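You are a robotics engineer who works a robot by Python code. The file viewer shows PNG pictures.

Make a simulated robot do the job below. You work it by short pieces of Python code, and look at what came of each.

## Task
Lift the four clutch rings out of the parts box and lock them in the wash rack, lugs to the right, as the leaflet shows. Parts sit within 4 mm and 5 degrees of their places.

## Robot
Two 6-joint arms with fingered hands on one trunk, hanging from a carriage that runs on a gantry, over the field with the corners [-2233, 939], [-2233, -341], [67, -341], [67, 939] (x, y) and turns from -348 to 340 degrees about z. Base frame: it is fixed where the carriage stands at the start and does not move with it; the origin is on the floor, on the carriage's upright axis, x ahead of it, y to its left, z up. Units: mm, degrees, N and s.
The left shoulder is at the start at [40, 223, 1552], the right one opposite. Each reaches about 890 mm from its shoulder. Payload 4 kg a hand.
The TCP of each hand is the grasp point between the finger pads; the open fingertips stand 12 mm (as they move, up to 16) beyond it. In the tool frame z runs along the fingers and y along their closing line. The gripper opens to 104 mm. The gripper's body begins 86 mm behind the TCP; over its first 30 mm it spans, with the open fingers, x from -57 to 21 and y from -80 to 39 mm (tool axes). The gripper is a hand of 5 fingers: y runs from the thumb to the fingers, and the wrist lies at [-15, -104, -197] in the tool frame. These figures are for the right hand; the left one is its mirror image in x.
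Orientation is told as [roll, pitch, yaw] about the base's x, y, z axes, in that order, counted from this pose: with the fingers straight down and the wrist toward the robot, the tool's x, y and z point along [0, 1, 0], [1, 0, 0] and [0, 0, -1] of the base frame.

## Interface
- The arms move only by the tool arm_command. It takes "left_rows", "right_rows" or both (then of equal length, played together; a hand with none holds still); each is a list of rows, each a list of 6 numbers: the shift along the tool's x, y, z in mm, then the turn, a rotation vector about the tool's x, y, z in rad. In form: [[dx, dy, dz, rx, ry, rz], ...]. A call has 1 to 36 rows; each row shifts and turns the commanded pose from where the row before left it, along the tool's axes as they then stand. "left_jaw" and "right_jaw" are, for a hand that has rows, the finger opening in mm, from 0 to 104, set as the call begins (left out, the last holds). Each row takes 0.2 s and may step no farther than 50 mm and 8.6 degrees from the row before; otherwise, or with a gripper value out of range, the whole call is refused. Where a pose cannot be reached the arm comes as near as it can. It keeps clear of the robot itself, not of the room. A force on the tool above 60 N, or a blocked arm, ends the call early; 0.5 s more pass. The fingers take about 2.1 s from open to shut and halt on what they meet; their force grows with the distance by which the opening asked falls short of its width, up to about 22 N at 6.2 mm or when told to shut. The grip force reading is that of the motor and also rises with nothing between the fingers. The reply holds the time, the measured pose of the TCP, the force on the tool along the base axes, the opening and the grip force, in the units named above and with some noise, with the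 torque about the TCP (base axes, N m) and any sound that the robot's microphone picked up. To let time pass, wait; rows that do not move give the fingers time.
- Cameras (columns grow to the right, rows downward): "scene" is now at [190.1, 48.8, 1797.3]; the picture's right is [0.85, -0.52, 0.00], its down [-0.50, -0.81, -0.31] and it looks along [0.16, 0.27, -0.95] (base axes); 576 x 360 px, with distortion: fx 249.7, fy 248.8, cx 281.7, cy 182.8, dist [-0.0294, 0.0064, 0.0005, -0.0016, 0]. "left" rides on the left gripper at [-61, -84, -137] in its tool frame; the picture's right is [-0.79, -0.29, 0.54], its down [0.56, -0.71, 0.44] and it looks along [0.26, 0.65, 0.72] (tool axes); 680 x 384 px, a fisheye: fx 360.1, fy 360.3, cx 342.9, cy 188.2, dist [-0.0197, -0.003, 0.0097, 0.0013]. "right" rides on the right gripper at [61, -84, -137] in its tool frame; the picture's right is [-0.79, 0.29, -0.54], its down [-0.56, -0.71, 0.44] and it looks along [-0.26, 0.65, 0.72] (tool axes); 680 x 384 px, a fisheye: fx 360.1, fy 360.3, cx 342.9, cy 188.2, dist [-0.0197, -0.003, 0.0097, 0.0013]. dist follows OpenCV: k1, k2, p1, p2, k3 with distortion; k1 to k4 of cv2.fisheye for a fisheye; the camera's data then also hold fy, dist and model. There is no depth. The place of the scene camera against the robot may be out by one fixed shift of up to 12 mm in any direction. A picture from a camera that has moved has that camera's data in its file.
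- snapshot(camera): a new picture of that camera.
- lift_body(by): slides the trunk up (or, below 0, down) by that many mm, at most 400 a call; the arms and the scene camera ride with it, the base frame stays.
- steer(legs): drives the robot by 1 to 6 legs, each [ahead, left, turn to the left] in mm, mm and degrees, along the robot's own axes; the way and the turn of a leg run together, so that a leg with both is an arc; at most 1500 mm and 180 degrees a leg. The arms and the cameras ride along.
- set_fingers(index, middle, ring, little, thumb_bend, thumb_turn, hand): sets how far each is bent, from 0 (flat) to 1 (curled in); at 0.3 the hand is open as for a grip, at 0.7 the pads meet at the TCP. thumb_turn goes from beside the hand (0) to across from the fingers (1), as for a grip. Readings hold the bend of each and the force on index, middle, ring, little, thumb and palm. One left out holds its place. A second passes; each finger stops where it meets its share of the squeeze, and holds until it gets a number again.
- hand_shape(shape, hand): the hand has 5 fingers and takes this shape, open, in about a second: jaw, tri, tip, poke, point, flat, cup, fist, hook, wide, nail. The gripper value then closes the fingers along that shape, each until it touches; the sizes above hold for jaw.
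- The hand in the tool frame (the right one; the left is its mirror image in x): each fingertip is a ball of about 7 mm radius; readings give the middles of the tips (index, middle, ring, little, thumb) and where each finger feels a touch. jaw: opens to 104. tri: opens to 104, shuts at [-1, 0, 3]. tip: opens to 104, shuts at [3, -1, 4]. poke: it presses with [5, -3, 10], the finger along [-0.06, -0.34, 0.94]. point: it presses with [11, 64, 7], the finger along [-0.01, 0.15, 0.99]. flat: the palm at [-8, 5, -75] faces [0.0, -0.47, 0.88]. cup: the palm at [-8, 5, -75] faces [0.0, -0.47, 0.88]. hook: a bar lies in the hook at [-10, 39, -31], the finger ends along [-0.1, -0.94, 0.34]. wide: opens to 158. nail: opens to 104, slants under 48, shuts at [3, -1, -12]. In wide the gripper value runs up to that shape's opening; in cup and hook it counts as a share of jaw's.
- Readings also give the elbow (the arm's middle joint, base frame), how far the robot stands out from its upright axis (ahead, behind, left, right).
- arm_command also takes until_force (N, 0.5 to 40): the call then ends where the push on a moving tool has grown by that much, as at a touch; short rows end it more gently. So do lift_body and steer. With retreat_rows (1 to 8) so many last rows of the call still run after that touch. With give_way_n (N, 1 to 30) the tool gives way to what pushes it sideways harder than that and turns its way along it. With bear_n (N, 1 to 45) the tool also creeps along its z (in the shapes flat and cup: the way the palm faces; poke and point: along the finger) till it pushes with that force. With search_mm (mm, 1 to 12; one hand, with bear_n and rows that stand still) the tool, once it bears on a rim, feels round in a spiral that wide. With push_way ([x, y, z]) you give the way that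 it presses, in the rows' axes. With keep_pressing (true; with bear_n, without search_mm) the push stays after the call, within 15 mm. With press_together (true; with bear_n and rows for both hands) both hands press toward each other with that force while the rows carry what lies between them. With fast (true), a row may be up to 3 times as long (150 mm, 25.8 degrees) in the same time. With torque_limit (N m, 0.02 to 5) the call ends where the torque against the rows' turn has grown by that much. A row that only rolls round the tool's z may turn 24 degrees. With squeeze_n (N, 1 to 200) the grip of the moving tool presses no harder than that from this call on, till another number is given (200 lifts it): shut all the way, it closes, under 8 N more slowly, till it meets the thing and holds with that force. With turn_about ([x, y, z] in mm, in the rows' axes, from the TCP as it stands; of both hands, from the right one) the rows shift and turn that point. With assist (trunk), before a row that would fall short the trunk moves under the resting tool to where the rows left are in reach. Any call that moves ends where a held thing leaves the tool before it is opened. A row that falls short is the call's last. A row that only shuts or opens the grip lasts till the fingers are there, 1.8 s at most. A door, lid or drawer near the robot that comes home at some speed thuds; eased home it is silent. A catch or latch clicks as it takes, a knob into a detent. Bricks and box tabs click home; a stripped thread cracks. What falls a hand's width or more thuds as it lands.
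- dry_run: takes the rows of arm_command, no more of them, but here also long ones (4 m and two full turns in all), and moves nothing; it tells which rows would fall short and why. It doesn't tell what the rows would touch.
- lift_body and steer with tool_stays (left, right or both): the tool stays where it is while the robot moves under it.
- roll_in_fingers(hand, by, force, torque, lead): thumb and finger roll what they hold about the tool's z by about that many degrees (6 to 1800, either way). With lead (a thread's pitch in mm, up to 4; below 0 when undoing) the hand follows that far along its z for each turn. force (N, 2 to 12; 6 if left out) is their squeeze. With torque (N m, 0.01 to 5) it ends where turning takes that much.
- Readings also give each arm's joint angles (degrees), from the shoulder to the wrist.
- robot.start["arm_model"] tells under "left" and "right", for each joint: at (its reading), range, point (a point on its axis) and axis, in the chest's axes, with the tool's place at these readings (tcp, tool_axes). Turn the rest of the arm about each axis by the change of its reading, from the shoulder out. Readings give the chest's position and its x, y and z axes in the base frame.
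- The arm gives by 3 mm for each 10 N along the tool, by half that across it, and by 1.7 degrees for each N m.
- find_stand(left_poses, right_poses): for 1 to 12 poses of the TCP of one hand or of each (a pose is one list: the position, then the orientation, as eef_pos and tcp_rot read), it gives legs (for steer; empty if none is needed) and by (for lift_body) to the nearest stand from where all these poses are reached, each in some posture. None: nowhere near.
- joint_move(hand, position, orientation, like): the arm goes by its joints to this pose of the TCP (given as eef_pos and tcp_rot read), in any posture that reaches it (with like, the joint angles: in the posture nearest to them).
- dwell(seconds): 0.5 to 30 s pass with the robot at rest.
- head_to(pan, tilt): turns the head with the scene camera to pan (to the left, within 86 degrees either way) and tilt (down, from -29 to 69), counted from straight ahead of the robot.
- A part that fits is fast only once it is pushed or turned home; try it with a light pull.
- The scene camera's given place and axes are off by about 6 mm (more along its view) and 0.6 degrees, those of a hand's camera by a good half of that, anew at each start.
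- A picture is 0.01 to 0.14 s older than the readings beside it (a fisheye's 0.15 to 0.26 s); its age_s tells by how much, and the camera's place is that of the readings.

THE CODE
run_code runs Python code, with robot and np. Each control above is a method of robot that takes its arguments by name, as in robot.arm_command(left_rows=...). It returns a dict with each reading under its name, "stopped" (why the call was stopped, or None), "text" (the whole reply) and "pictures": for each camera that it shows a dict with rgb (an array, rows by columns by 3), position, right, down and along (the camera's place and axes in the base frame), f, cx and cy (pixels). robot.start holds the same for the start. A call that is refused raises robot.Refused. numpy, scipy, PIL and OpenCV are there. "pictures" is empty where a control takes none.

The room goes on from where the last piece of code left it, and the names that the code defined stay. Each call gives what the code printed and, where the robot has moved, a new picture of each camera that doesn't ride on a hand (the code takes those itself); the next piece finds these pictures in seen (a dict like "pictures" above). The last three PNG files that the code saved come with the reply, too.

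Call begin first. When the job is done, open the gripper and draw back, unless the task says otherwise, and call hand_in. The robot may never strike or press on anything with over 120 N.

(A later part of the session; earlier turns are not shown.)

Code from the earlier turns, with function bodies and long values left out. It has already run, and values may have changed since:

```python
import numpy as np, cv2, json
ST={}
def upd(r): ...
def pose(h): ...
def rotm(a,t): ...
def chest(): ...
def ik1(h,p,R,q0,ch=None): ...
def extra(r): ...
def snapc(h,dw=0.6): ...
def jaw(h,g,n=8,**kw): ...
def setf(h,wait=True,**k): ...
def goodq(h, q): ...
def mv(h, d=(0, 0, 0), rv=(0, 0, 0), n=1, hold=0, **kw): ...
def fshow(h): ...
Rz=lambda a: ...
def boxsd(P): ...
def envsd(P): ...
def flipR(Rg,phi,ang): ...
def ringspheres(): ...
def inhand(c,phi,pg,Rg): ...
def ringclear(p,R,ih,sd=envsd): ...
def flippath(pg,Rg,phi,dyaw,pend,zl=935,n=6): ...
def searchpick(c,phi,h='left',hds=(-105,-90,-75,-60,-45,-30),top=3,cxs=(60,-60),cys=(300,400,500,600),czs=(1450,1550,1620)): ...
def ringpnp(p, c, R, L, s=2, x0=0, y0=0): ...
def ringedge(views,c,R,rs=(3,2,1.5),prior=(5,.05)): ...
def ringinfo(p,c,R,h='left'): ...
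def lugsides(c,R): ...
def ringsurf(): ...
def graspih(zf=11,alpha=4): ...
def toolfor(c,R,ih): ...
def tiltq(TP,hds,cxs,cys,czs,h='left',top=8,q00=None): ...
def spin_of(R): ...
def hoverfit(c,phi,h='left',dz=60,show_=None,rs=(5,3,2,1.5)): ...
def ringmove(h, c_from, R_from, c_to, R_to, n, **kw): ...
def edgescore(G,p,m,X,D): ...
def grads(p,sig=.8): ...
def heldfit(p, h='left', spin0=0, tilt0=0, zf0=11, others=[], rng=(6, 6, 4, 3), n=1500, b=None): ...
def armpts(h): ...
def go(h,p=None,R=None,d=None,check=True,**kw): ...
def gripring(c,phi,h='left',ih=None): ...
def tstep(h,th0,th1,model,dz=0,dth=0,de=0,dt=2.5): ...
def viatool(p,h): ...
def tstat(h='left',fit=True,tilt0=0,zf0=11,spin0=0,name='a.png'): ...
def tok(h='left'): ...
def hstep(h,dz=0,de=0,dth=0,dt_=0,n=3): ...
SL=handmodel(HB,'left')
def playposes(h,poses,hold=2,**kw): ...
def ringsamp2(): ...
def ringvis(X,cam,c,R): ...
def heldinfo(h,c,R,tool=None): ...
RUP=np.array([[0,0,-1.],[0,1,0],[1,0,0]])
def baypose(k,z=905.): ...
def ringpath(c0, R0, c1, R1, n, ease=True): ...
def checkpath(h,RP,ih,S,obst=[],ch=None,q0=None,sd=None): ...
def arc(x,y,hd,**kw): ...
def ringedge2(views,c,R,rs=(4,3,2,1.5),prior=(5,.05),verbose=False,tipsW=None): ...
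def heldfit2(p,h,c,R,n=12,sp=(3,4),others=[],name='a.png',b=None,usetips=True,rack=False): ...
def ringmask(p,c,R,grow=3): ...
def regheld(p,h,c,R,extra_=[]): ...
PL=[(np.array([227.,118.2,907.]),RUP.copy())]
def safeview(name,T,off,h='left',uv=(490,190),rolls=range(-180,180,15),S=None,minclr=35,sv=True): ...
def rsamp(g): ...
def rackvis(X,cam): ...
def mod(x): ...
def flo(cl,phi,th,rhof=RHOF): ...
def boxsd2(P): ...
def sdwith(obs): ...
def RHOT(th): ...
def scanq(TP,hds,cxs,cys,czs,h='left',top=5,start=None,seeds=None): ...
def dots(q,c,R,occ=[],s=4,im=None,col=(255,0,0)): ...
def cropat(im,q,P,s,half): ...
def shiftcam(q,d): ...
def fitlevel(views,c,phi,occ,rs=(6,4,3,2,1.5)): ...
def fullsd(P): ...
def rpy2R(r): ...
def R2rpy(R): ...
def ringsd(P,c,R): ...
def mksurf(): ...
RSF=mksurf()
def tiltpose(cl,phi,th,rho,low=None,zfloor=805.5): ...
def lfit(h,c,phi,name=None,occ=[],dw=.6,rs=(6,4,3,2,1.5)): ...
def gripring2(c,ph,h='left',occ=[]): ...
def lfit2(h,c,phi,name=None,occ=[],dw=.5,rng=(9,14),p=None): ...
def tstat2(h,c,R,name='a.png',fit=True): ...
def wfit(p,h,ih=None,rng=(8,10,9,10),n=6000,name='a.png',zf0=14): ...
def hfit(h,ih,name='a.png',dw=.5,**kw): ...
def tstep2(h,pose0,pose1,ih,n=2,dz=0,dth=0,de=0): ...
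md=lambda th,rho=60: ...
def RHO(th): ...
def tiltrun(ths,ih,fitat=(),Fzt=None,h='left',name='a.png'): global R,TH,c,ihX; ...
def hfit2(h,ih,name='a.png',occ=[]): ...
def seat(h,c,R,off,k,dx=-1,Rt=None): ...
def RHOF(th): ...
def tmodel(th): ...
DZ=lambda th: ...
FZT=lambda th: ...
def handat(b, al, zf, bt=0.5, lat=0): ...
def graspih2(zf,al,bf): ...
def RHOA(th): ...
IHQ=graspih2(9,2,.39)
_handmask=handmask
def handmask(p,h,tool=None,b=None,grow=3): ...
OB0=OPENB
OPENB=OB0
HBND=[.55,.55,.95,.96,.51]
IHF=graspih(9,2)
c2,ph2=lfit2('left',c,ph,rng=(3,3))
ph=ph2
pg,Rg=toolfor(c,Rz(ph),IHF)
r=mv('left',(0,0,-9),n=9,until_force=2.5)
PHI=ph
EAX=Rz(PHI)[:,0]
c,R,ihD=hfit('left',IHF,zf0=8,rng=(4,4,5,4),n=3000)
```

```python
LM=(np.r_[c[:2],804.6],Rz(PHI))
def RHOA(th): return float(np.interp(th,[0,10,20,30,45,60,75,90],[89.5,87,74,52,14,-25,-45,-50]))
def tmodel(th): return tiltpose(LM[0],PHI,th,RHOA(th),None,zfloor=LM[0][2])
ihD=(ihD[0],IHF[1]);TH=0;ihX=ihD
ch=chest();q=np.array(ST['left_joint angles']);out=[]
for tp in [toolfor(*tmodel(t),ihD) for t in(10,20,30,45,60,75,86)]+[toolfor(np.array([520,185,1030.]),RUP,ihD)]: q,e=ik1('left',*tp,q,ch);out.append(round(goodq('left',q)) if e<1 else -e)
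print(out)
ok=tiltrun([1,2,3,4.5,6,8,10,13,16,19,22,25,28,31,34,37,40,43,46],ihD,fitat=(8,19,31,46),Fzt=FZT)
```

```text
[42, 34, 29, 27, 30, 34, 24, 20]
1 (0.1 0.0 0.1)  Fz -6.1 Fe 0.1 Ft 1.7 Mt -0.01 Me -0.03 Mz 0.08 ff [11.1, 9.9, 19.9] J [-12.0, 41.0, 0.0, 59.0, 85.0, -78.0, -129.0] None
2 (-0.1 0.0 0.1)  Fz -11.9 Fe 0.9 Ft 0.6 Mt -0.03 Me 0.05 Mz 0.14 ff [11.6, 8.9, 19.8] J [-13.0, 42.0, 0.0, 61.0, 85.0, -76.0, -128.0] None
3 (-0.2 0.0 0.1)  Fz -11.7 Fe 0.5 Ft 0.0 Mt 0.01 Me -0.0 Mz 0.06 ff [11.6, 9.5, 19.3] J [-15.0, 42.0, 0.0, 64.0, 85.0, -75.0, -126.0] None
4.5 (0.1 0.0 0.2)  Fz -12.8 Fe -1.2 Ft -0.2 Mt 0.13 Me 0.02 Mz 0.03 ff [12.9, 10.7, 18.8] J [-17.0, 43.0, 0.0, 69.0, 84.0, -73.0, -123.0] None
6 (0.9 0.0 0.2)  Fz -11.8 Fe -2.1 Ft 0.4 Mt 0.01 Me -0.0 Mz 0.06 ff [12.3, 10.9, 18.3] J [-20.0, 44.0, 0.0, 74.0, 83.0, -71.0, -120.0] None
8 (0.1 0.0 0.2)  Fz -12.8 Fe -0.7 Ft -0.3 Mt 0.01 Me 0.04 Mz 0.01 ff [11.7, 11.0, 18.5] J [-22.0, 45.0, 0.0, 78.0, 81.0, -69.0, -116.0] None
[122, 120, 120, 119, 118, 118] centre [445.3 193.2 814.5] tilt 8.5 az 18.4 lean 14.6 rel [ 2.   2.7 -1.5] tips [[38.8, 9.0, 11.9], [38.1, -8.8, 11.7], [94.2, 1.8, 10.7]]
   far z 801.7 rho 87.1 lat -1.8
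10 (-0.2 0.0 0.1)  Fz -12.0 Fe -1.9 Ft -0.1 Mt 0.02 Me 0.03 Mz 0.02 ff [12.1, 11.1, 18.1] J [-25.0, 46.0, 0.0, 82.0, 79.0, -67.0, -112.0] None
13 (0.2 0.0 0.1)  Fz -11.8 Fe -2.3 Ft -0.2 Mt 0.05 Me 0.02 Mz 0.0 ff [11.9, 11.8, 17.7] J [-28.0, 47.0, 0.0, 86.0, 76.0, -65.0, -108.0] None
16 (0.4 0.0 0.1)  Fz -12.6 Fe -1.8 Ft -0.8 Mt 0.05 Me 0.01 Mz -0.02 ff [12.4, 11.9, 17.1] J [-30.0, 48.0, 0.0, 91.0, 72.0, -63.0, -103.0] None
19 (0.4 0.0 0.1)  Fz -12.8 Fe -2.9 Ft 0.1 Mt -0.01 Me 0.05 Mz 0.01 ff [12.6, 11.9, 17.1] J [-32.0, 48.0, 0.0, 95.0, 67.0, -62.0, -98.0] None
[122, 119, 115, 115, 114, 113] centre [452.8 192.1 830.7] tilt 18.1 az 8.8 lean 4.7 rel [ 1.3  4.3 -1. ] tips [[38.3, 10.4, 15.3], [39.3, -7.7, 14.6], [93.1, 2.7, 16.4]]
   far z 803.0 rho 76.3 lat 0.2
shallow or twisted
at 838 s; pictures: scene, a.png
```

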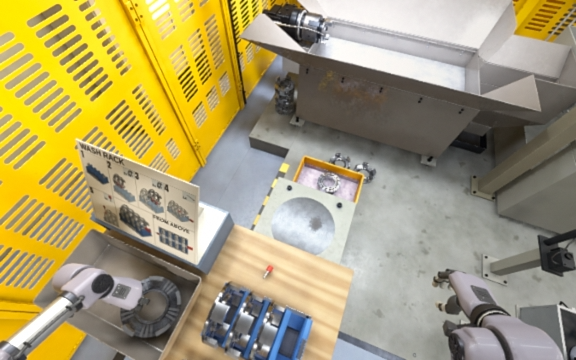

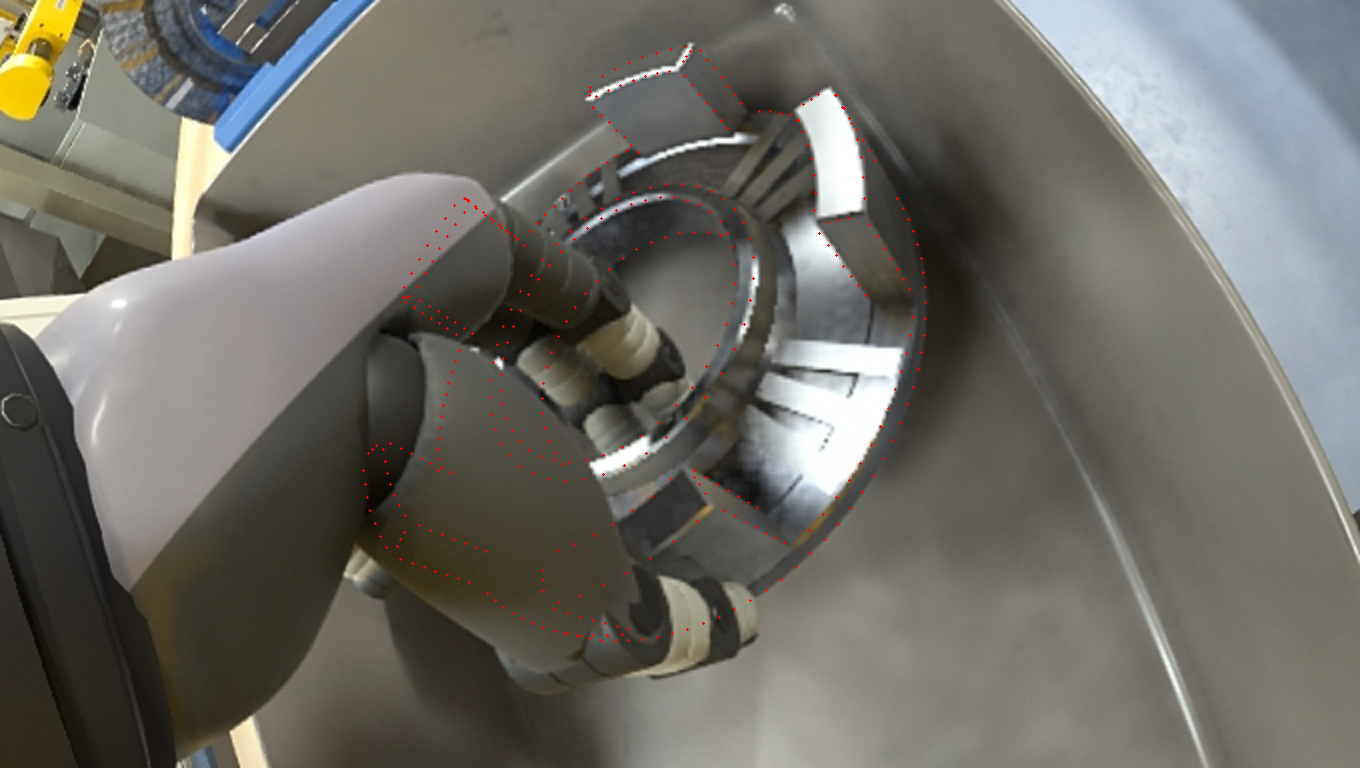

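```python
ihX=ihD
ok=tiltrun([22,25,28,31],ihD,fitat=(31,),Fzt=FZT,name='b.png')
z1=((np.array(ST['left_fingertips'])[:2]-ihX[0])@ihX[1])[:,2]
if z1.max()<16.5 and tok(): ok=tiltrun([34,37,40,43,46],ihD,fitat=(46,),Fzt=FZT)
```

```text
22 (-0.1 0.0 0.2)  Fz -12.5 Fe -2.9 Ft 1.2 Mt 0.0 Me 0.02 Mz -0.04 ff [12.8, 11.8, 17.2] J [-34.0, 48.0, 0.0, 98.0, 63.0, -61.0, -94.0] None
25 (0.0 0.0 0.2)  Fz -12.0 Fe -2.7 Ft -0.4 Mt 0.03 Me 0.02 Mz 0.0 ff [13.1, 12.4, 16.8] J [-36.0, 49.0, 0.0, 101.0, 58.0, -61.0, -89.0] None
28 (0.2 0.0 0.2)  Fz -12.5 Fe -1.6 Ft 0.3 Mt 0.02 Me 0.02 Mz -0.04 ff [13.1, 13.1, 17.6] J [-38.0, 49.0, 0.0, 103.0, 53.0, -60.0, -85.0] None
31 (0.2 0.0 0.2)  Fz -11.7 Fe -3.0 Ft -0.7 Mt -0.01 Me 0.02 Mz -0.02 ff [13.6, 13.5, 17.5] J [-38.0, 48.0, 0.0, 105.0, 48.0, -62.0, -82.0] None
[118, 118, 117, 117, 116, 115] centre [469.4 193.6 850.2] tilt 30.6 az 9.3 lean 4.5 rel [ 2.3  4.3 -0.9] tips [[38.2, 9.7, 11.9], [39.3, -8.4, 13.0], [93.9, 2.4, 13.2]]
   far z 804.8 rho 51.7 lat 0.4
34 (-0.0 -0.4 0.2)  Fz -11.3 Fe -1.0 Ft 0.6 Mt 0.08 Me -0.05 Mz 0.04 ff [13.7, 12.9, 18.2] J [-39.0, 48.0, 0.0, 107.0, 43.0, -63.0, -79.0] None
37 (0.5 -0.2 0.2)  Fz -12.2 Fe -2.4 Ft 1.1 Mt -0.05 Me -0.01 Mz 0.0 ff [13.9, 13.8, 17.4] J [-39.0, 46.0, 0.0, 109.0, 38.0, -65.0, -77.0] None
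40 (-0.4 -0.5 0.2)  Fz -12.5 Fe -0.6 Ft 0.2 Mt 0.02 Me 0.03 Mz 0.0 ff [13.7, 14.2, 17.3] J [-40.0, 45.0, 0.0, 110.0, 34.0, -66.0, -75.0] None
43 (0.2 -0.1 0.2)  Fz -12.9 Fe -1.8 Ft 0.5 Mt -0.01 Me 0.02 Mz 0.03 ff [13.6, 14.3, 17.0] J [-39.0, 43.0, 0.0, 111.0, 28.0, -69.0, -74.0] None
46 (-0.1 -0.4 0.2)  Fz -14.1 Fe -1.2 Ft -0.5 Mt 0.01 Me 0.05 Mz -0.05 ff [13.4, 14.9, 16.2] J [-39.0, 41.0, 0.0, 112.0, 24.0, -71.0, -73.0] None
[136, 132, 132, 131, 130, 130] centre [490.6 198.1 867.6] tilt 45.6 az 7.9 lean 3.4 rel [ 2.4  4.5 -1.3] tips [[38.4, 7.5, 12.9], [37.8, -9.4, 12.8], [94.2, 1.3, 14.8]]
   far z 803.8 rho 15.7 lat -3.5
at 848 s; pictures: scene, b.png, a.png
```

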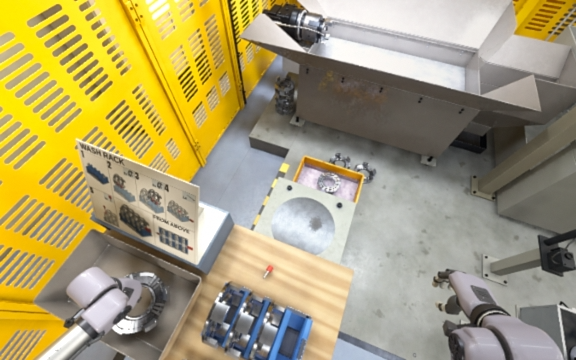

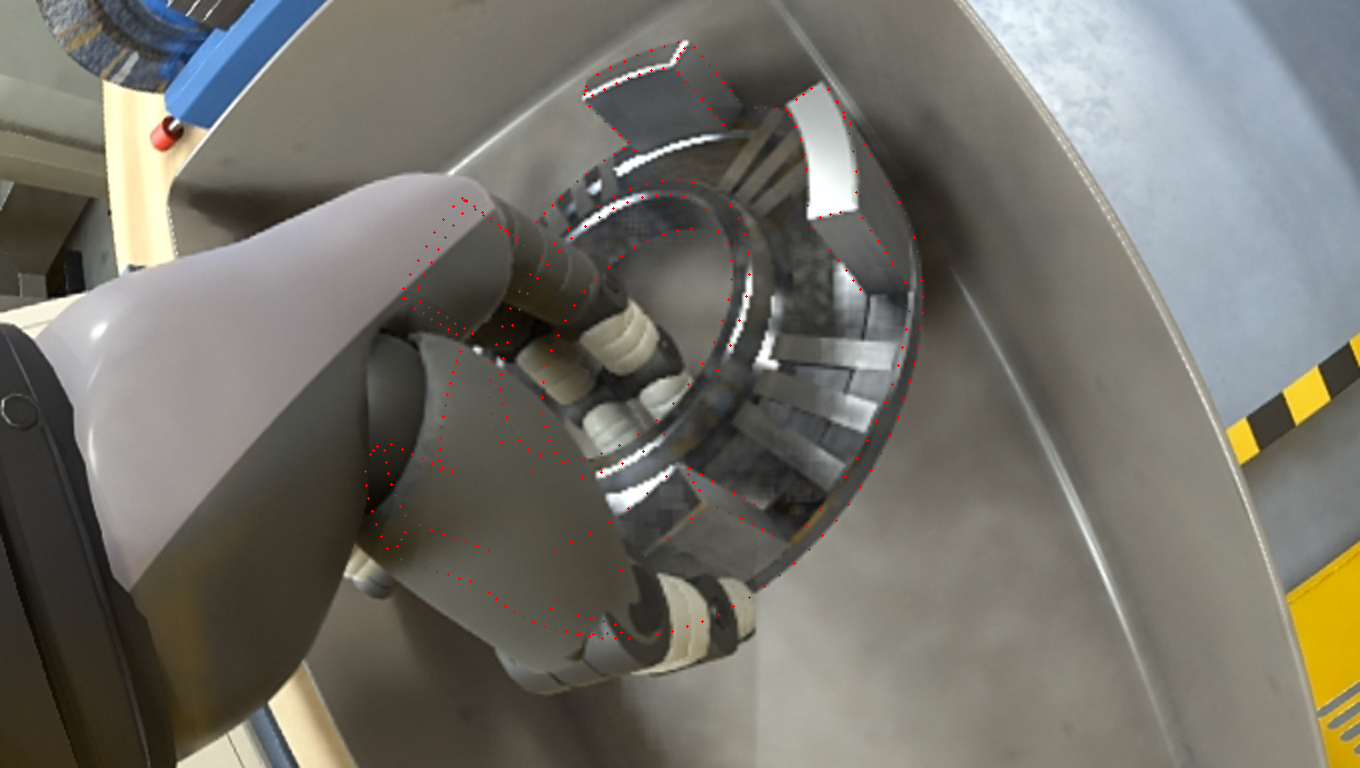

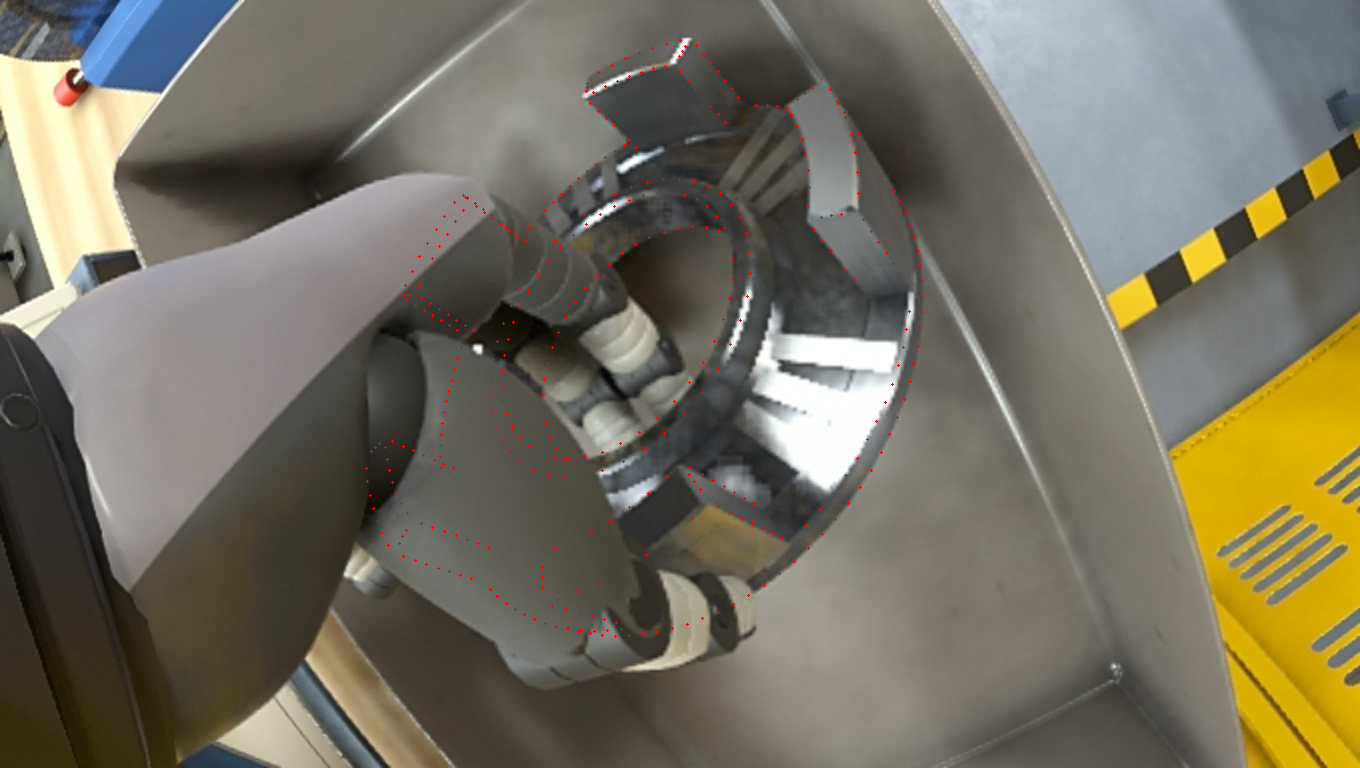

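```python
ok=tiltrun([49,52,55,58,61,64,67,70,73,76,79,82,85],ihD,fitat=(61,73,85),Fzt=FZT)
X=RSF@R.T+c;print('box',boxsd(X[X[:,2]>830]).min())
```

```text
49 (0.4 -0.4 0.5)  Fz -13.4 Fe -2.2 Ft -0.7 Mt 0.0 Me 0.05 Mz -0.03 ff [14.3, 14.9, 16.2] J [-39.0, 38.0, 0.0, 112.0, 18.0, -73.0, -73.0] None
52 (0.0 -0.4 0.2)  Fz -12.6 Fe -0.3 Ft 0.3 Mt 0.02 Me 0.03 Mz 0.02 ff [14.7, 14.8, 17.3] J [-38.0, 36.0, 0.0, 113.0, 13.0, -75.0, -73.0] None
55 (0.1 -0.1 0.5)  Fz -14.1 Fe -2.6 Ft -0.3 Mt 0.06 Me 0.05 Mz 0.04 ff [15.5, 15.4, 16.6] J [-37.0, 33.0, 0.0, 113.0, 8.0, -77.0, -74.0] None
58 (0.4 -0.5 0.1)  Fz -11.5 Fe -1.1 Ft 0.1 Mt -0.03 Me 0.02 Mz 0.01 ff [14.8, 15.0, 17.3] J [-36.0, 30.0, 0.0, 112.0, 2.0, -78.0, -75.0] None
61 (-0.3 -0.2 1.0)  Fz -14.1 Fe -2.5 Ft 0.9 Mt 0.0 Me 0.03 Mz -0.01 ff [15.4, 15.3, 16.0] J [-36.0, 27.0, 0.0, 112.0, -2.0, -79.0, -75.0] None
[129, 129, 129, 128, 128, 125] centre [509.2 199.4 884.1] tilt 61.7 az 7.6 lean 2.9 rel [ 2.3  4.3 -1.8] tips [[38.6, 10.7, 11.6], [38.9, -7.8, 13.1], [93.2, 3.6, 13.7]]
   far z 805.4 rho -23.1 lat -3.9
64 (-0.1 -0.2 0.2)  Fz -14.9 Fe -1.8 Ft -0.0 Mt 0.07 Me 0.04 Mz -0.03 ff [15.7, 16.0, 15.7] J [-35.0, 24.0, 0.0, 111.0, -8.0, -80.0, -76.0] None
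67 (0.4 -0.4 0.2)  Fz -13.7 Fe -1.7 Ft -0.0 Mt -0.08 Me 0.04 Mz 0.02 ff [15.3, 15.7, 15.9] J [-34.0, 20.0, 0.0, 110.0, -14.0, -80.0, -77.0] None
70 (-0.7 -0.3 0.6)  Fz -16.9 Fe -1.4 Ft -0.4 Mt 0.15 Me 0.06 Mz 0.03 ff [16.8, 16.4, 15.3] J [-34.0, 18.0, 0.0, 109.0, -18.0, -80.0, -78.0] None
73 (0.8 -0.3 -0.3)  Fz -15.4 Fe -1.7 Ft 0.1 Mt -0.1 Me 0.08 Mz -0.01 ff [15.9, 16.1, 15.2] J [-33.0, 15.0, 0.0, 108.0, -24.0, -79.0, -78.0] None
[127, 123, 123, 122, 121, 121] centre [506.1 199.5 890.7] tilt 73.4 az 8.0 lean 2.3 rel [ 3.1  4.4 -1.4] tips [[38.9, 10.0, 10.5], [39.0, -8.5, 12.3], [93.4, 1.8, 12.8]]
   far z 805.0 rho -36.8 lat -3.9
76 (-0.5 -0.3 0.2)  Fz -16.3 Fe -0.7 Ft 0.3 Mt 0.0 Me 0.02 Mz 0.04 ff [16.4, 15.3, 14.6] J [-32.0, 12.0, 0.0, 106.0, -30.0, -78.0, -78.0] None
79 (-0.3 -0.1 0.1)  Fz -15.3 Fe -0.5 Ft 0.8 Mt 0.03 Me -0.02 Mz 0.02 ff [16.4, 15.7, 15.0] J [-32.0, 10.0, 0.0, 104.0, -35.0, -78.0, -77.0] None
82 (-0.1 -0.1 0.3)  Fz -15.5 Fe 0.4 Ft 0.3 Mt 0.0 Me 0.05 Mz -0.05 ff [16.2, 16.4, 14.9] J [-31.0, 7.0, 0.0, 102.0, -41.0, -77.0, -76.0] None
85 (-0.3 0.1 0.1)  Fz -17.0 Fe -1.2 Ft 1.0 Mt -0.07 Me 0.05 Mz -0.02 ff [17.0, 16.6, 14.8] J [-31.0, 5.0, 0.0, 100.0, -45.0, -76.0, -75.0] None
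[135, 134, 133, 132, 132, 131] centre [492.2 197.9 894.8] tilt 84.9 az 7.7 lean 1.5 rel [ 2.7  3.5 -1.6] tips [[39.0, 10.0, 11.3], [39.2, -8.6, 13.0], [93.0, 2.6, 12.6]]
   far z 805.7 rho -40.5 lat -3.3
box 21.153722298309432
at 861 s; pictures: scene, a.png
```

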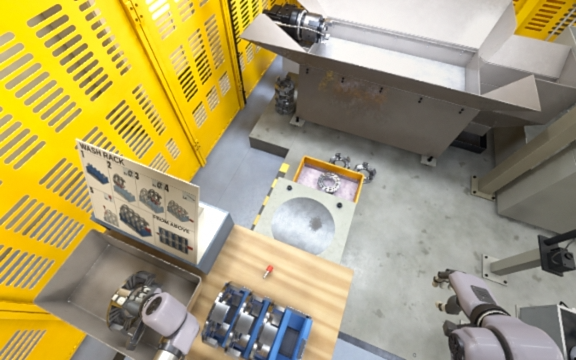

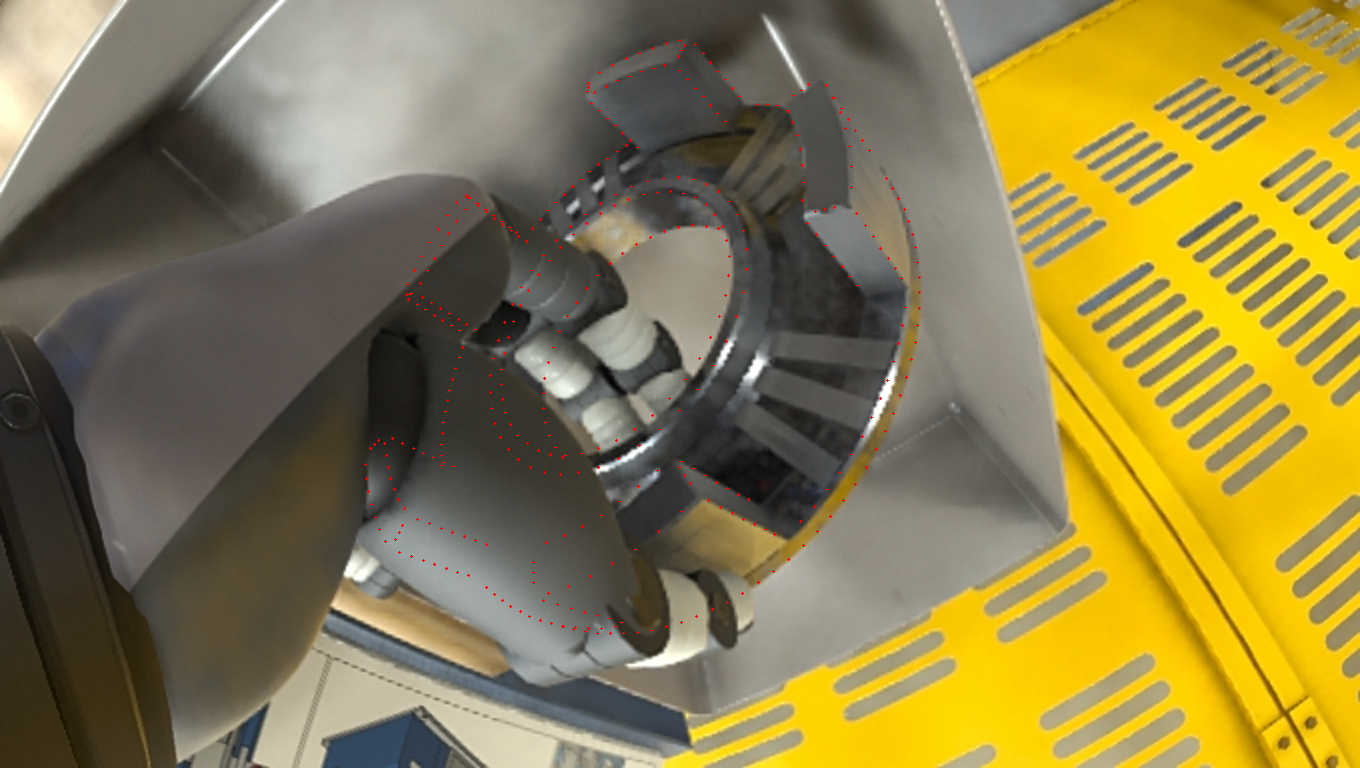

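```python
hstep('left',dz=14,dth=2,n=6);tstat2('left',c,R)
c,R,ihD=hfit('left',ihX,zf0=12,rng=(5,6,5,8),n=3000)
RP=ringpath(c,R,np.array([540,170,1030.]),Rz(3)@RUP,24);TP,ok,qs=checkpath('left',RP,ihD,SL,[],sd=sdwith(PL))
if ok:
    playposes('left',TP);fshow('left')
    r=upd(robot.lift_body(by=92,until_force=15));print(extra(r),r['stopped'])
    c,R,ihD=hfit('left',ihD,zf0=12,rng=(5,6,5,8),n=3000)
cb,Rb=baypose(3,906.5);cb[0]-=1
TP=[toolfor(cb+[0,0,210],Rb,ihD),toolfor(cb+[0,0,60],Rb,ihD),toolfor(cb+[0,0,20],Rb,ihD)];Q=rotm([0,1,0],np.radians(14));TP.append((TP[-1][0]+[8,0,-20],Q@TP[-1][1]));TP.append((TP[-1][0]+[-60,0,50],TP[-1][1]))
o=scanq(TP,[-83],[-680,-620,-560],[270,330,390],[ST['chest position'][2]],top=5,seeds=[ST['left_joint angles']]);print(ST['robot x, y, heading'])
```

```text
Fz -19.2 Fe 0.3 Ft 0.0 Mt -0.12 Me -0.0 Mz 0.01 ff [19.6, 18.4, 15.8] J [-31.0, 5.0, 0.0, 102.0, -47.0, -77.0, -75.0] None
[145, 143, 143, 143, 142, 141] centre [499.1 196.6 906.4] tilt 90.7 az 9.5 lean 1.0 rel [ 4.3 -0.1 -1.4] tips [[38.8, 12.6, 12.2], [39.4, -6.5, 12.7], [94.3, 4.3, 11.4]]
   far z 816.9 rho -56.3 lat -1.2
ring clr 12.9 hand clr 81.8 ikerr 0.0 jump 1.5 margin 17.9 qend [-35.  20.   0. 126. -33. -92. -86.]
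left pos [525.3, 174.3, 1103.2] rot [18.2, 86.0, -163.3] F [0.5, -0.2, -19.6] M [0.04, 0.08, -0.01] gap 43.8 gf 22.1 J [-34.6, 19.7, 0.0, 125.7, -33.2, -91.5, -86.3] stopped None
   ff [19.2, 18.4, 0.0, 0.1, 15.7, 0.1] tips [[-9.1, 35.3, 4.1], [10.0, 35.1, 5.0], [26.9, -3.1, -65.7], [43.2, -6.7, -69.7], [0.4, -19.9, 1.6]]
[] None
[143, 142, 141, 137, 134, 129] centre [ 540.3  171.1 1119.9] tilt 90.3 az 3.6 lean 0.5 rel [ 4.8 -0.2 -1.7] tips [[38.7, 9.7, 12.1], [39.5, -9.7, 12.2], [94.9, 2.0, 11.1]]
   far z 1030.4 rho -94.8 lat 28.5
34.3 -83 -680 330 1579.0 [34, 50, 48, 52, 46] [-30.  51.   0. 110.  -5. -81. -73.] [-20.  28.   0.  91.  -9. -66. -86.]
32.6 -83 -680 390 1579.0 [33, 47, 42, 45, 47] [-13.  39.   0. 101. -12. -82. -89.] [ -8.  24.   0.  83. -12. -67. -91.]
27.6 -83 -620 330 1579.0 [28, 44, 42, 47, 43] [-27.  37.   0. 115. -16. -87. -82.] [-21.  20.   0.  96. -17. -70. -87.]
27.4 -83 -620 390 1579.0 [27, 41, 39, 44, 39] [-13.  29.   0. 107. -21. -88. -93.] [-10.  16.   0.  88. -19. -71. -91.]
25.3 -83 -560 390 1579.0 [25, 31, 30, 36, 26] [-12.  17.   0. 111. -32. -90. -99.] [-12.   8.   0.  92. -28. -73. -92.]
[-7.7, 320.0, -83.2]
at 876 s; pictures: scene, a.png
```

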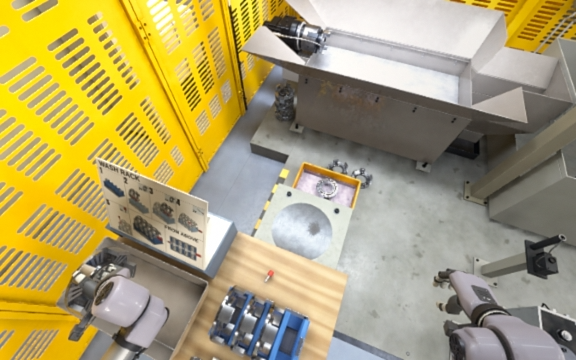

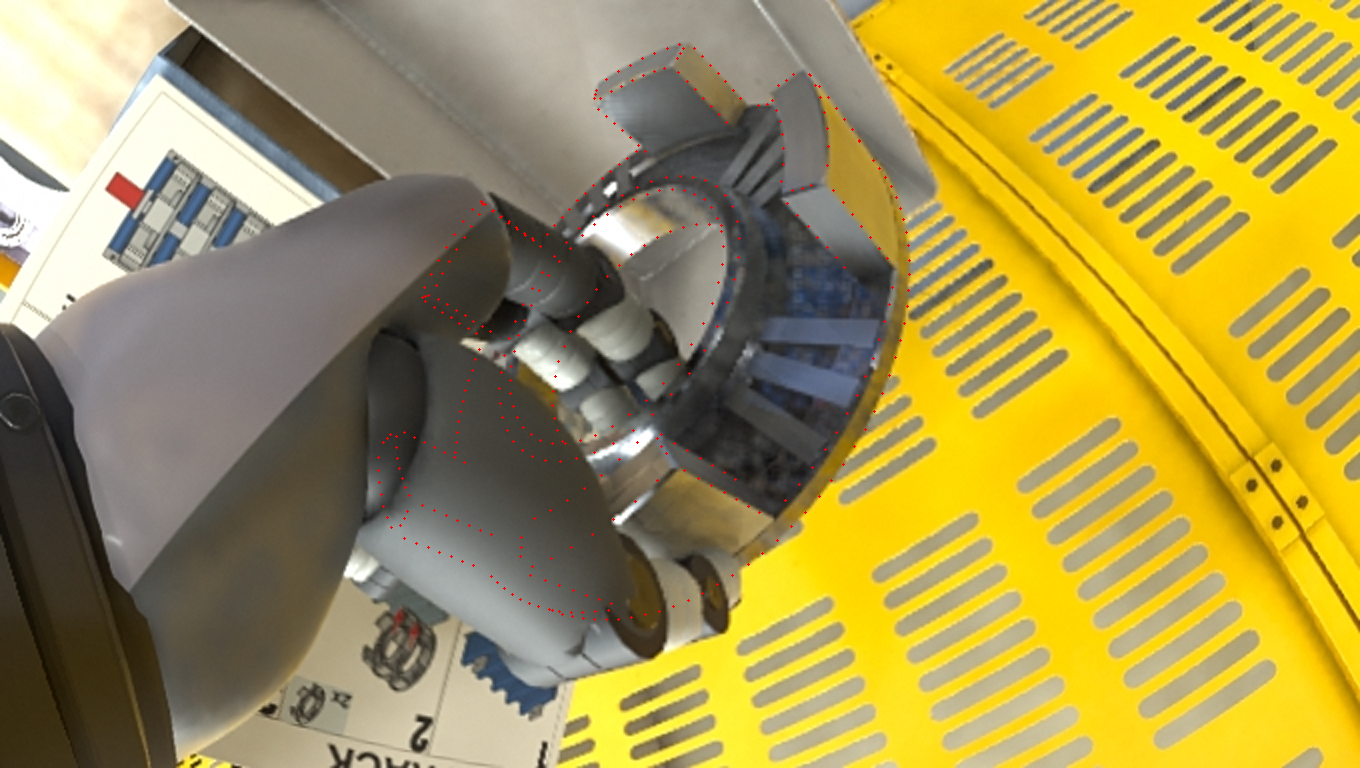

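```python
arc(-610,340,-83,until_force=15)
P_,R_=pose('left');c,R=P_+R_@ihD[0],R_@ihD[1]
RP=ringpath(c,R,cb+[0,0,200],Rb,12)+ringpath(cb+[0,0,200],Rb,cb+[0,0,125],Rb,8);TP,ok,qs=checkpath('left',RP,ihD,SL,PL,sd=sdwith(PL))
if ok:
    playposes('left',TP);fshow('left');c,R,ihD,off=hfit2('left',ihD,occ=PL,name='b.png')
    RP=ringpath(c,R,cb+[0,0,90]+off*[1,1,0],Rb,8);TP,ok,qs=checkpath('left',RP,ihD,SL,PL,sd=sdwith(PL))
    if ok: playposes('left',TP);fshow('left');c,R,ihD,off=hfit2('left',ihD,occ=PL)
```

```text
[] None [-610.0, 346.2, -83.6] 888.8
ring clr 22.2 hand clr 68.1 ikerr 0.0 jump 2.7 margin 18.3 qend [-20.  24.   0.  99. -28. -75. -84.]
left pos [4.6, 119.8, 1106.7] rot [23.2, 85.6, -161.6] F [0.4, 0.4, -19.6] M [0.06, 0.08, -0.04] gap 44.0 gf 21.5 J [-20.3, 23.8, 0.0, 98.4, -27.8, -74.8, -84.0] stopped None
   ff [18.9, 18.1, 0.0, 0.1, 15.4, 0.0] tips [[-8.8, 36.0, 3.9], [10.5, 35.7, 5.4], [26.9, -3.1, -65.7], [43.2, -6.7, -69.7], [0.4, -19.9, 1.6]]
[153, 152, 149, 149, 149, 148] centre [  19.6  115.9 1032.4] tilt 89.3 az 1.0 lean 0.6 rel [ 5.8  0.6 -2.3] tips [[37.7, 12.1, 13.3], [38.6, -7.2, 13.8], [93.9, 5.1, 13.1]]
rack seen at offset [ 2.1  0.6 -0.2] 31
ring clr 11.3 hand clr 43.1 ikerr 0.0 jump 1.4 margin 40.4 qend [-20.  21.   0.  91. -32. -68. -81.]
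left pos [5.0, 123.3, 1070.7] rot [29.9, 85.8, -155.9] F [-0.5, -0.2, -18.8] M [0.05, 0.08, -0.02] gap 44.0 gf 22.4 J [-19.9, 21.5, 0.0, 91.2, -31.6, -67.8, -81.0] stopped None
   ff [18.8, 18.1, 0.0, 0.0, 15.5, 0.0] tips [[-8.8, 36.0, 3.9], [10.5, 35.7, 5.4], [26.9, -3.1, -65.7], [43.2, -6.7, -69.7], [0.4, -19.9, 1.6]]
[150, 150, 148, 147, 146, 145] centre [ 20.3 121.5 996.3] tilt 89.8 az 0.1 lean 0.2 rel [ 5.7  0.4 -2.3] tips [[37.8, 9.4, 13.1], [38.8, -9.9, 13.5], [94.1, 2.4, 12.7]]
rack seen at offset [ 0.   1.3 -0.6] 14
at 897 s; pictures: scene, b.png, a.png
```

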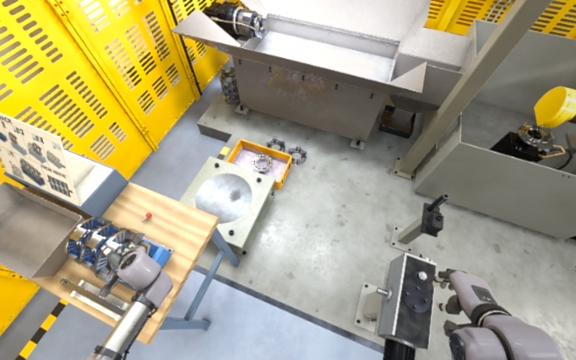

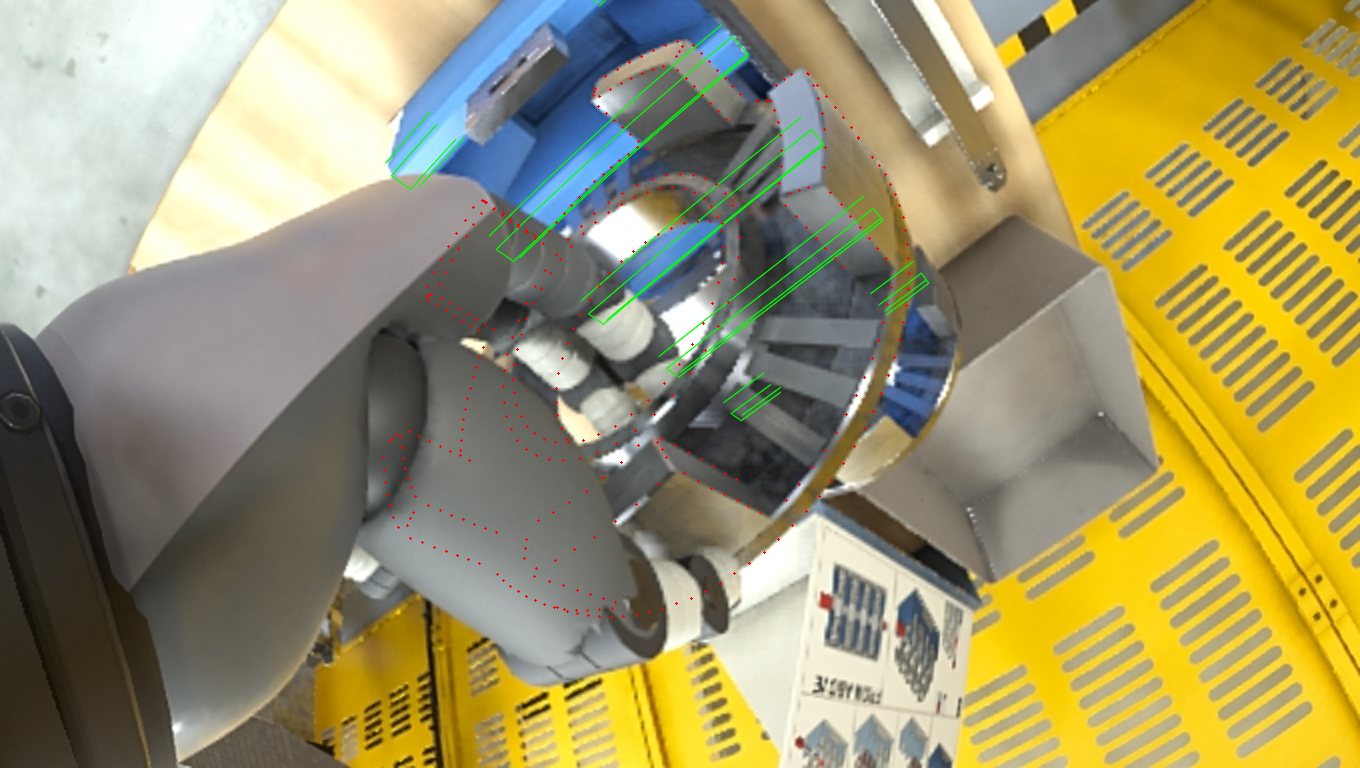

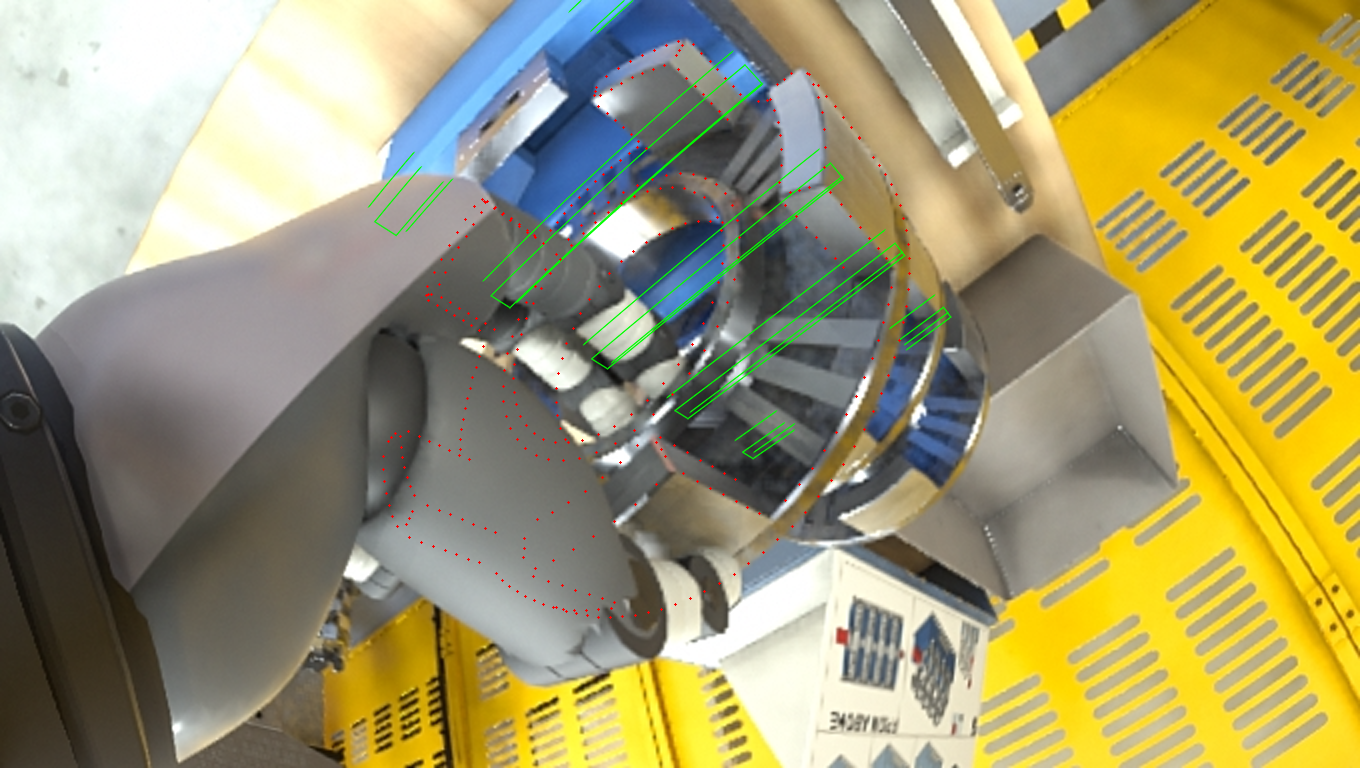

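```python
r=mv('left',(0,-.7,-(c[2]-926.5)),n=17,hold=2,until_force=4);fshow('left')
if not r['stopped']:
    for i in range(4):
        P_,R_=pose('left');T=np.array(ST['left_fingertips']);fc=P_+R_@T[:2].mean(0)+[0,0,6];Q=rotm([0,1,0],np.radians(2.5))
        mv('left',fc+Q@(P_-fc)-P_,rv=(0,2.5,0),n=2,hold=2);print(ST['left_contact_force'],ST['left_moment'],ST['left_finger forces'],ST['left_touch'])
        if abs(ST['left_contact_force'][0])>8: break
    P_,R_=pose('left');ih_=(ihD[0],R_.T@Rb);p=snapc('left',.6);c,R=wfit(p,'left',ih_,zf0=13,rng=(4,6,5,5),n=3500)
```

```text
left pos [5.6, 122.6, 1000.9] rot [30.2, 86.0, -155.7] F [-0.2, -1.1, -19.2] M [0.06, 0.09, 0.0] gap 44.0 gf 21.8 J [-14.5, 17.4, 0.0, 73.1, -39.4, -56.6, -73.6] stopped None
   ff [18.8, 18.2, 0.1, 0.1, 15.5, 0.1] tips [[-8.8, 36.0, 3.9], [10.5, 35.7, 5.4], [26.9, -3.1, -65.7], [43.2, -6.7, -69.7], [0.4, -19.9, 1.6]]
[0.8, -0.3, -19.5] [0.04, -0.02, 0.01] [19.1, 18.2, 0.0, 0.0, 15.9, 0.0] [[-10.1, 32.9, 4.2], [10.4, 32.1, 4.9], None, None, [0.0, -14.4, 1.9]]
[2.5, -0.4, -20.4] [0.02, -0.35, 0.03] [19.5, 18.7, 0.0, 0.0, 16.9, 0.1] [[-9.6, 32.8, 4.1], [11.0, 33.2, 4.8], None, None, [0.8, -13.9, 2.0]]
[3.2, 0.2, -19.5] [0.04, -0.55, -0.02] [20.0, 19.1, 0.0, 0.0, 18.3, 0.1] [[-10.2, 33.7, 4.1], [11.2, 32.6, 6.1], None, None, [0.0, -13.1, 0.9]]
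[5.0, 0.8, -19.6] [0.03, -0.73, 0.0] [20.3, 19.4, 0.0, 0.1, 19.6, 0.0] [[-10.2, 33.6, 4.3], [10.9, 35.0, 6.3], None, None, [1.7, -13.5, 2.0]]
[138, 138, 134, 125, 125, 123] centre [ 23.8 117.7 925.3] tilt 86.6 az -0.1 lean 0.5 rel [ 5.9 -4.7 -3.1] tips [[38.7, 12.0, 13.3], [40.0, -6.8, 15.1], [93.3, 5.2, 11.1]]
at 905 s; pictures: scene, a.png
```

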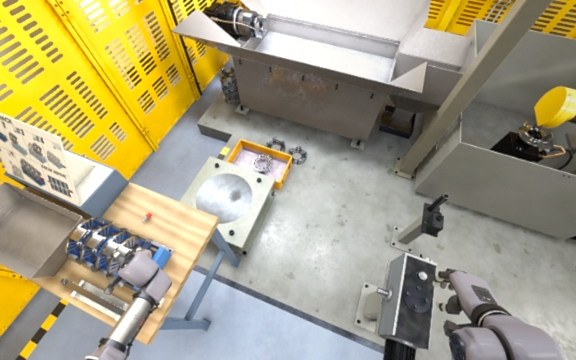

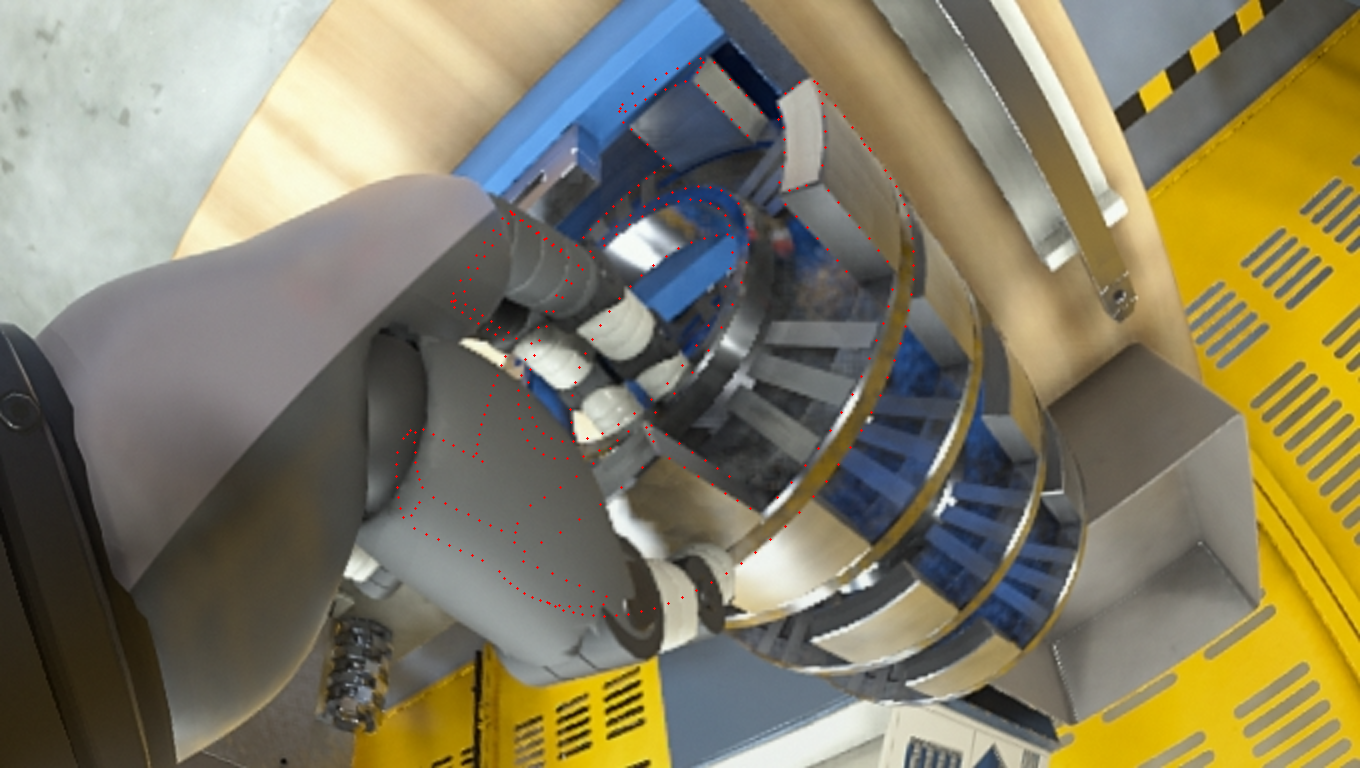

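```python
def stat(h='left'): print(ST[h+'_eef_pos'],ST[h+'_contact_force'],ST[h+'_moment'],ST[h+'_finger forces'],ST[h+'_finger_gap'],[ST[h+'_fingertips'][i] for i in(0,1,4)],ST['stopped'])
jaw('left',0,n=4,squeeze_n=14);stat()
p=snapc('left',.5);c,R=wfit(p,'left',(ihD[0],pose('left')[1].T@R),zf0=13,rng=(4,5,5,5),n=3000)
```

```text
[14.4, 122.1, 1002.7] [2.9, 0.0, -18.7] [0.02, -0.63, -0.01] [16.1, 15.7, 0.0, 0.0, 12.6, 0.1] 47.9 [[-8.9, 37.1, 5.3], [10.0, 36.8, 5.4], [1.7, -18.2, 1.1]] None
[140, 140, 138, 136, 131, 130] centre [ 22.7 118.8 926. ] tilt 86.7 az -0.0 lean 0.8 rel [ 6.  -4.9 -3.4] tips [[38.1, 10.8, 12.4], [39.6, -7.9, 14.2], [94.0, 3.4, 8.9]]
at 906 s; pictures: scene, a.png
```

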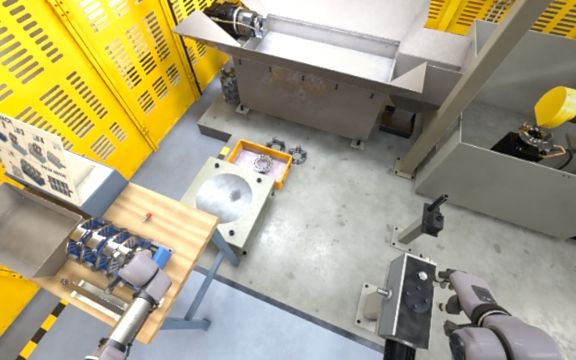

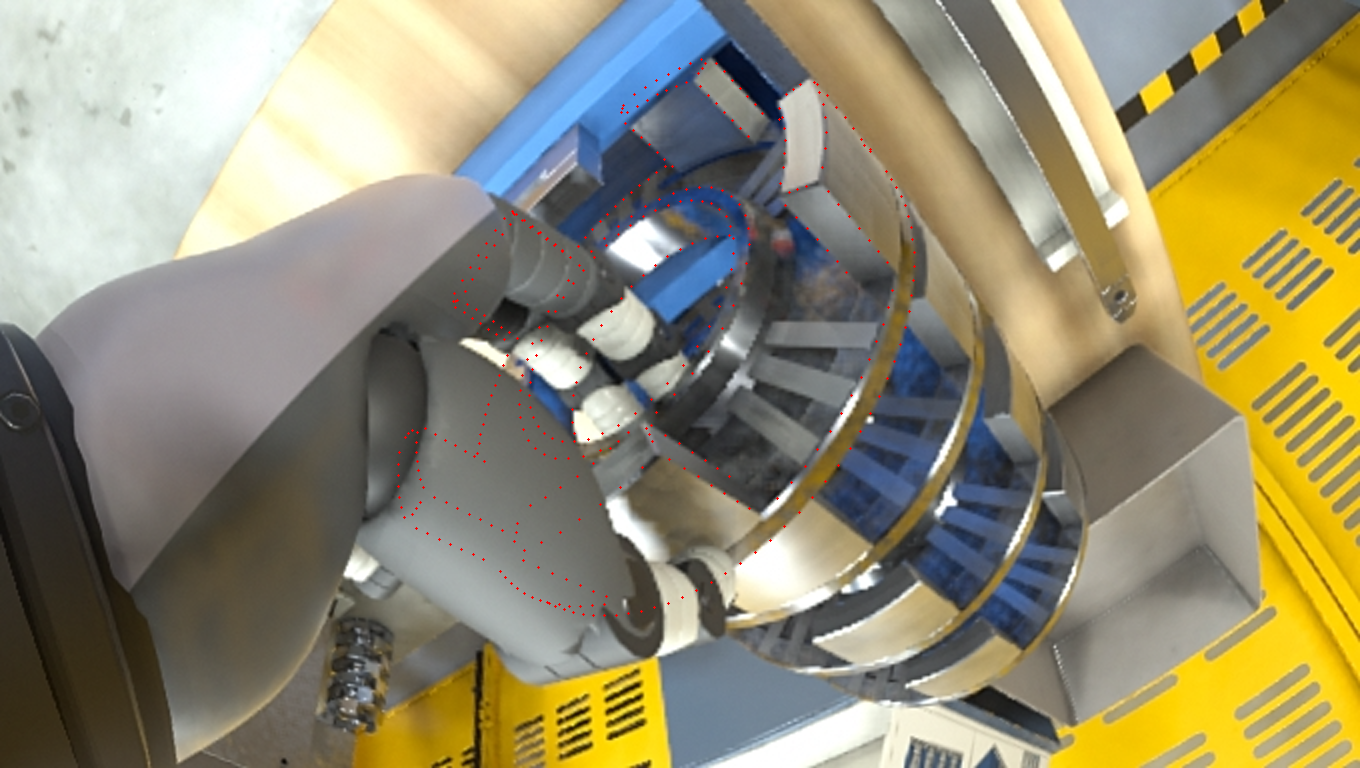

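```python
for sq in(8,4):
    jaw('left',0,n=5,squeeze_n=sq);stat()
    if abs(ST['left_moment'][1])<.3: break
p=snapc('left',.5);c,R=wfit(p,'left',(ihD[0],pose('left')[1].T@R),zf0=13,rng=(4,6,5,5),n=3000)
```

```text
[12.6, 123.0, 1001.1] [1.0, -0.2, -18.9] [0.01, -0.22, 0.01] [12.3, 11.8, 0.0, 0.0, 3.2, 0.0] 48.5 [[-8.9, 37.1, 5.3], [10.0, 36.8, 5.4], [0.1, -19.7, 1.0]] None
[135, 132, 128, 125, 122, 120] centre [ 20.  119.8 925.2] tilt 88.3 az 0.1 lean 1.0 rel [ 6.1 -7.4 -3.7] tips [[37.6, 10.8, 11.1], [39.3, -7.9, 12.8], [94.8, 4.6, 4.4]]
at 908 s; pictures: scene, a.png
```

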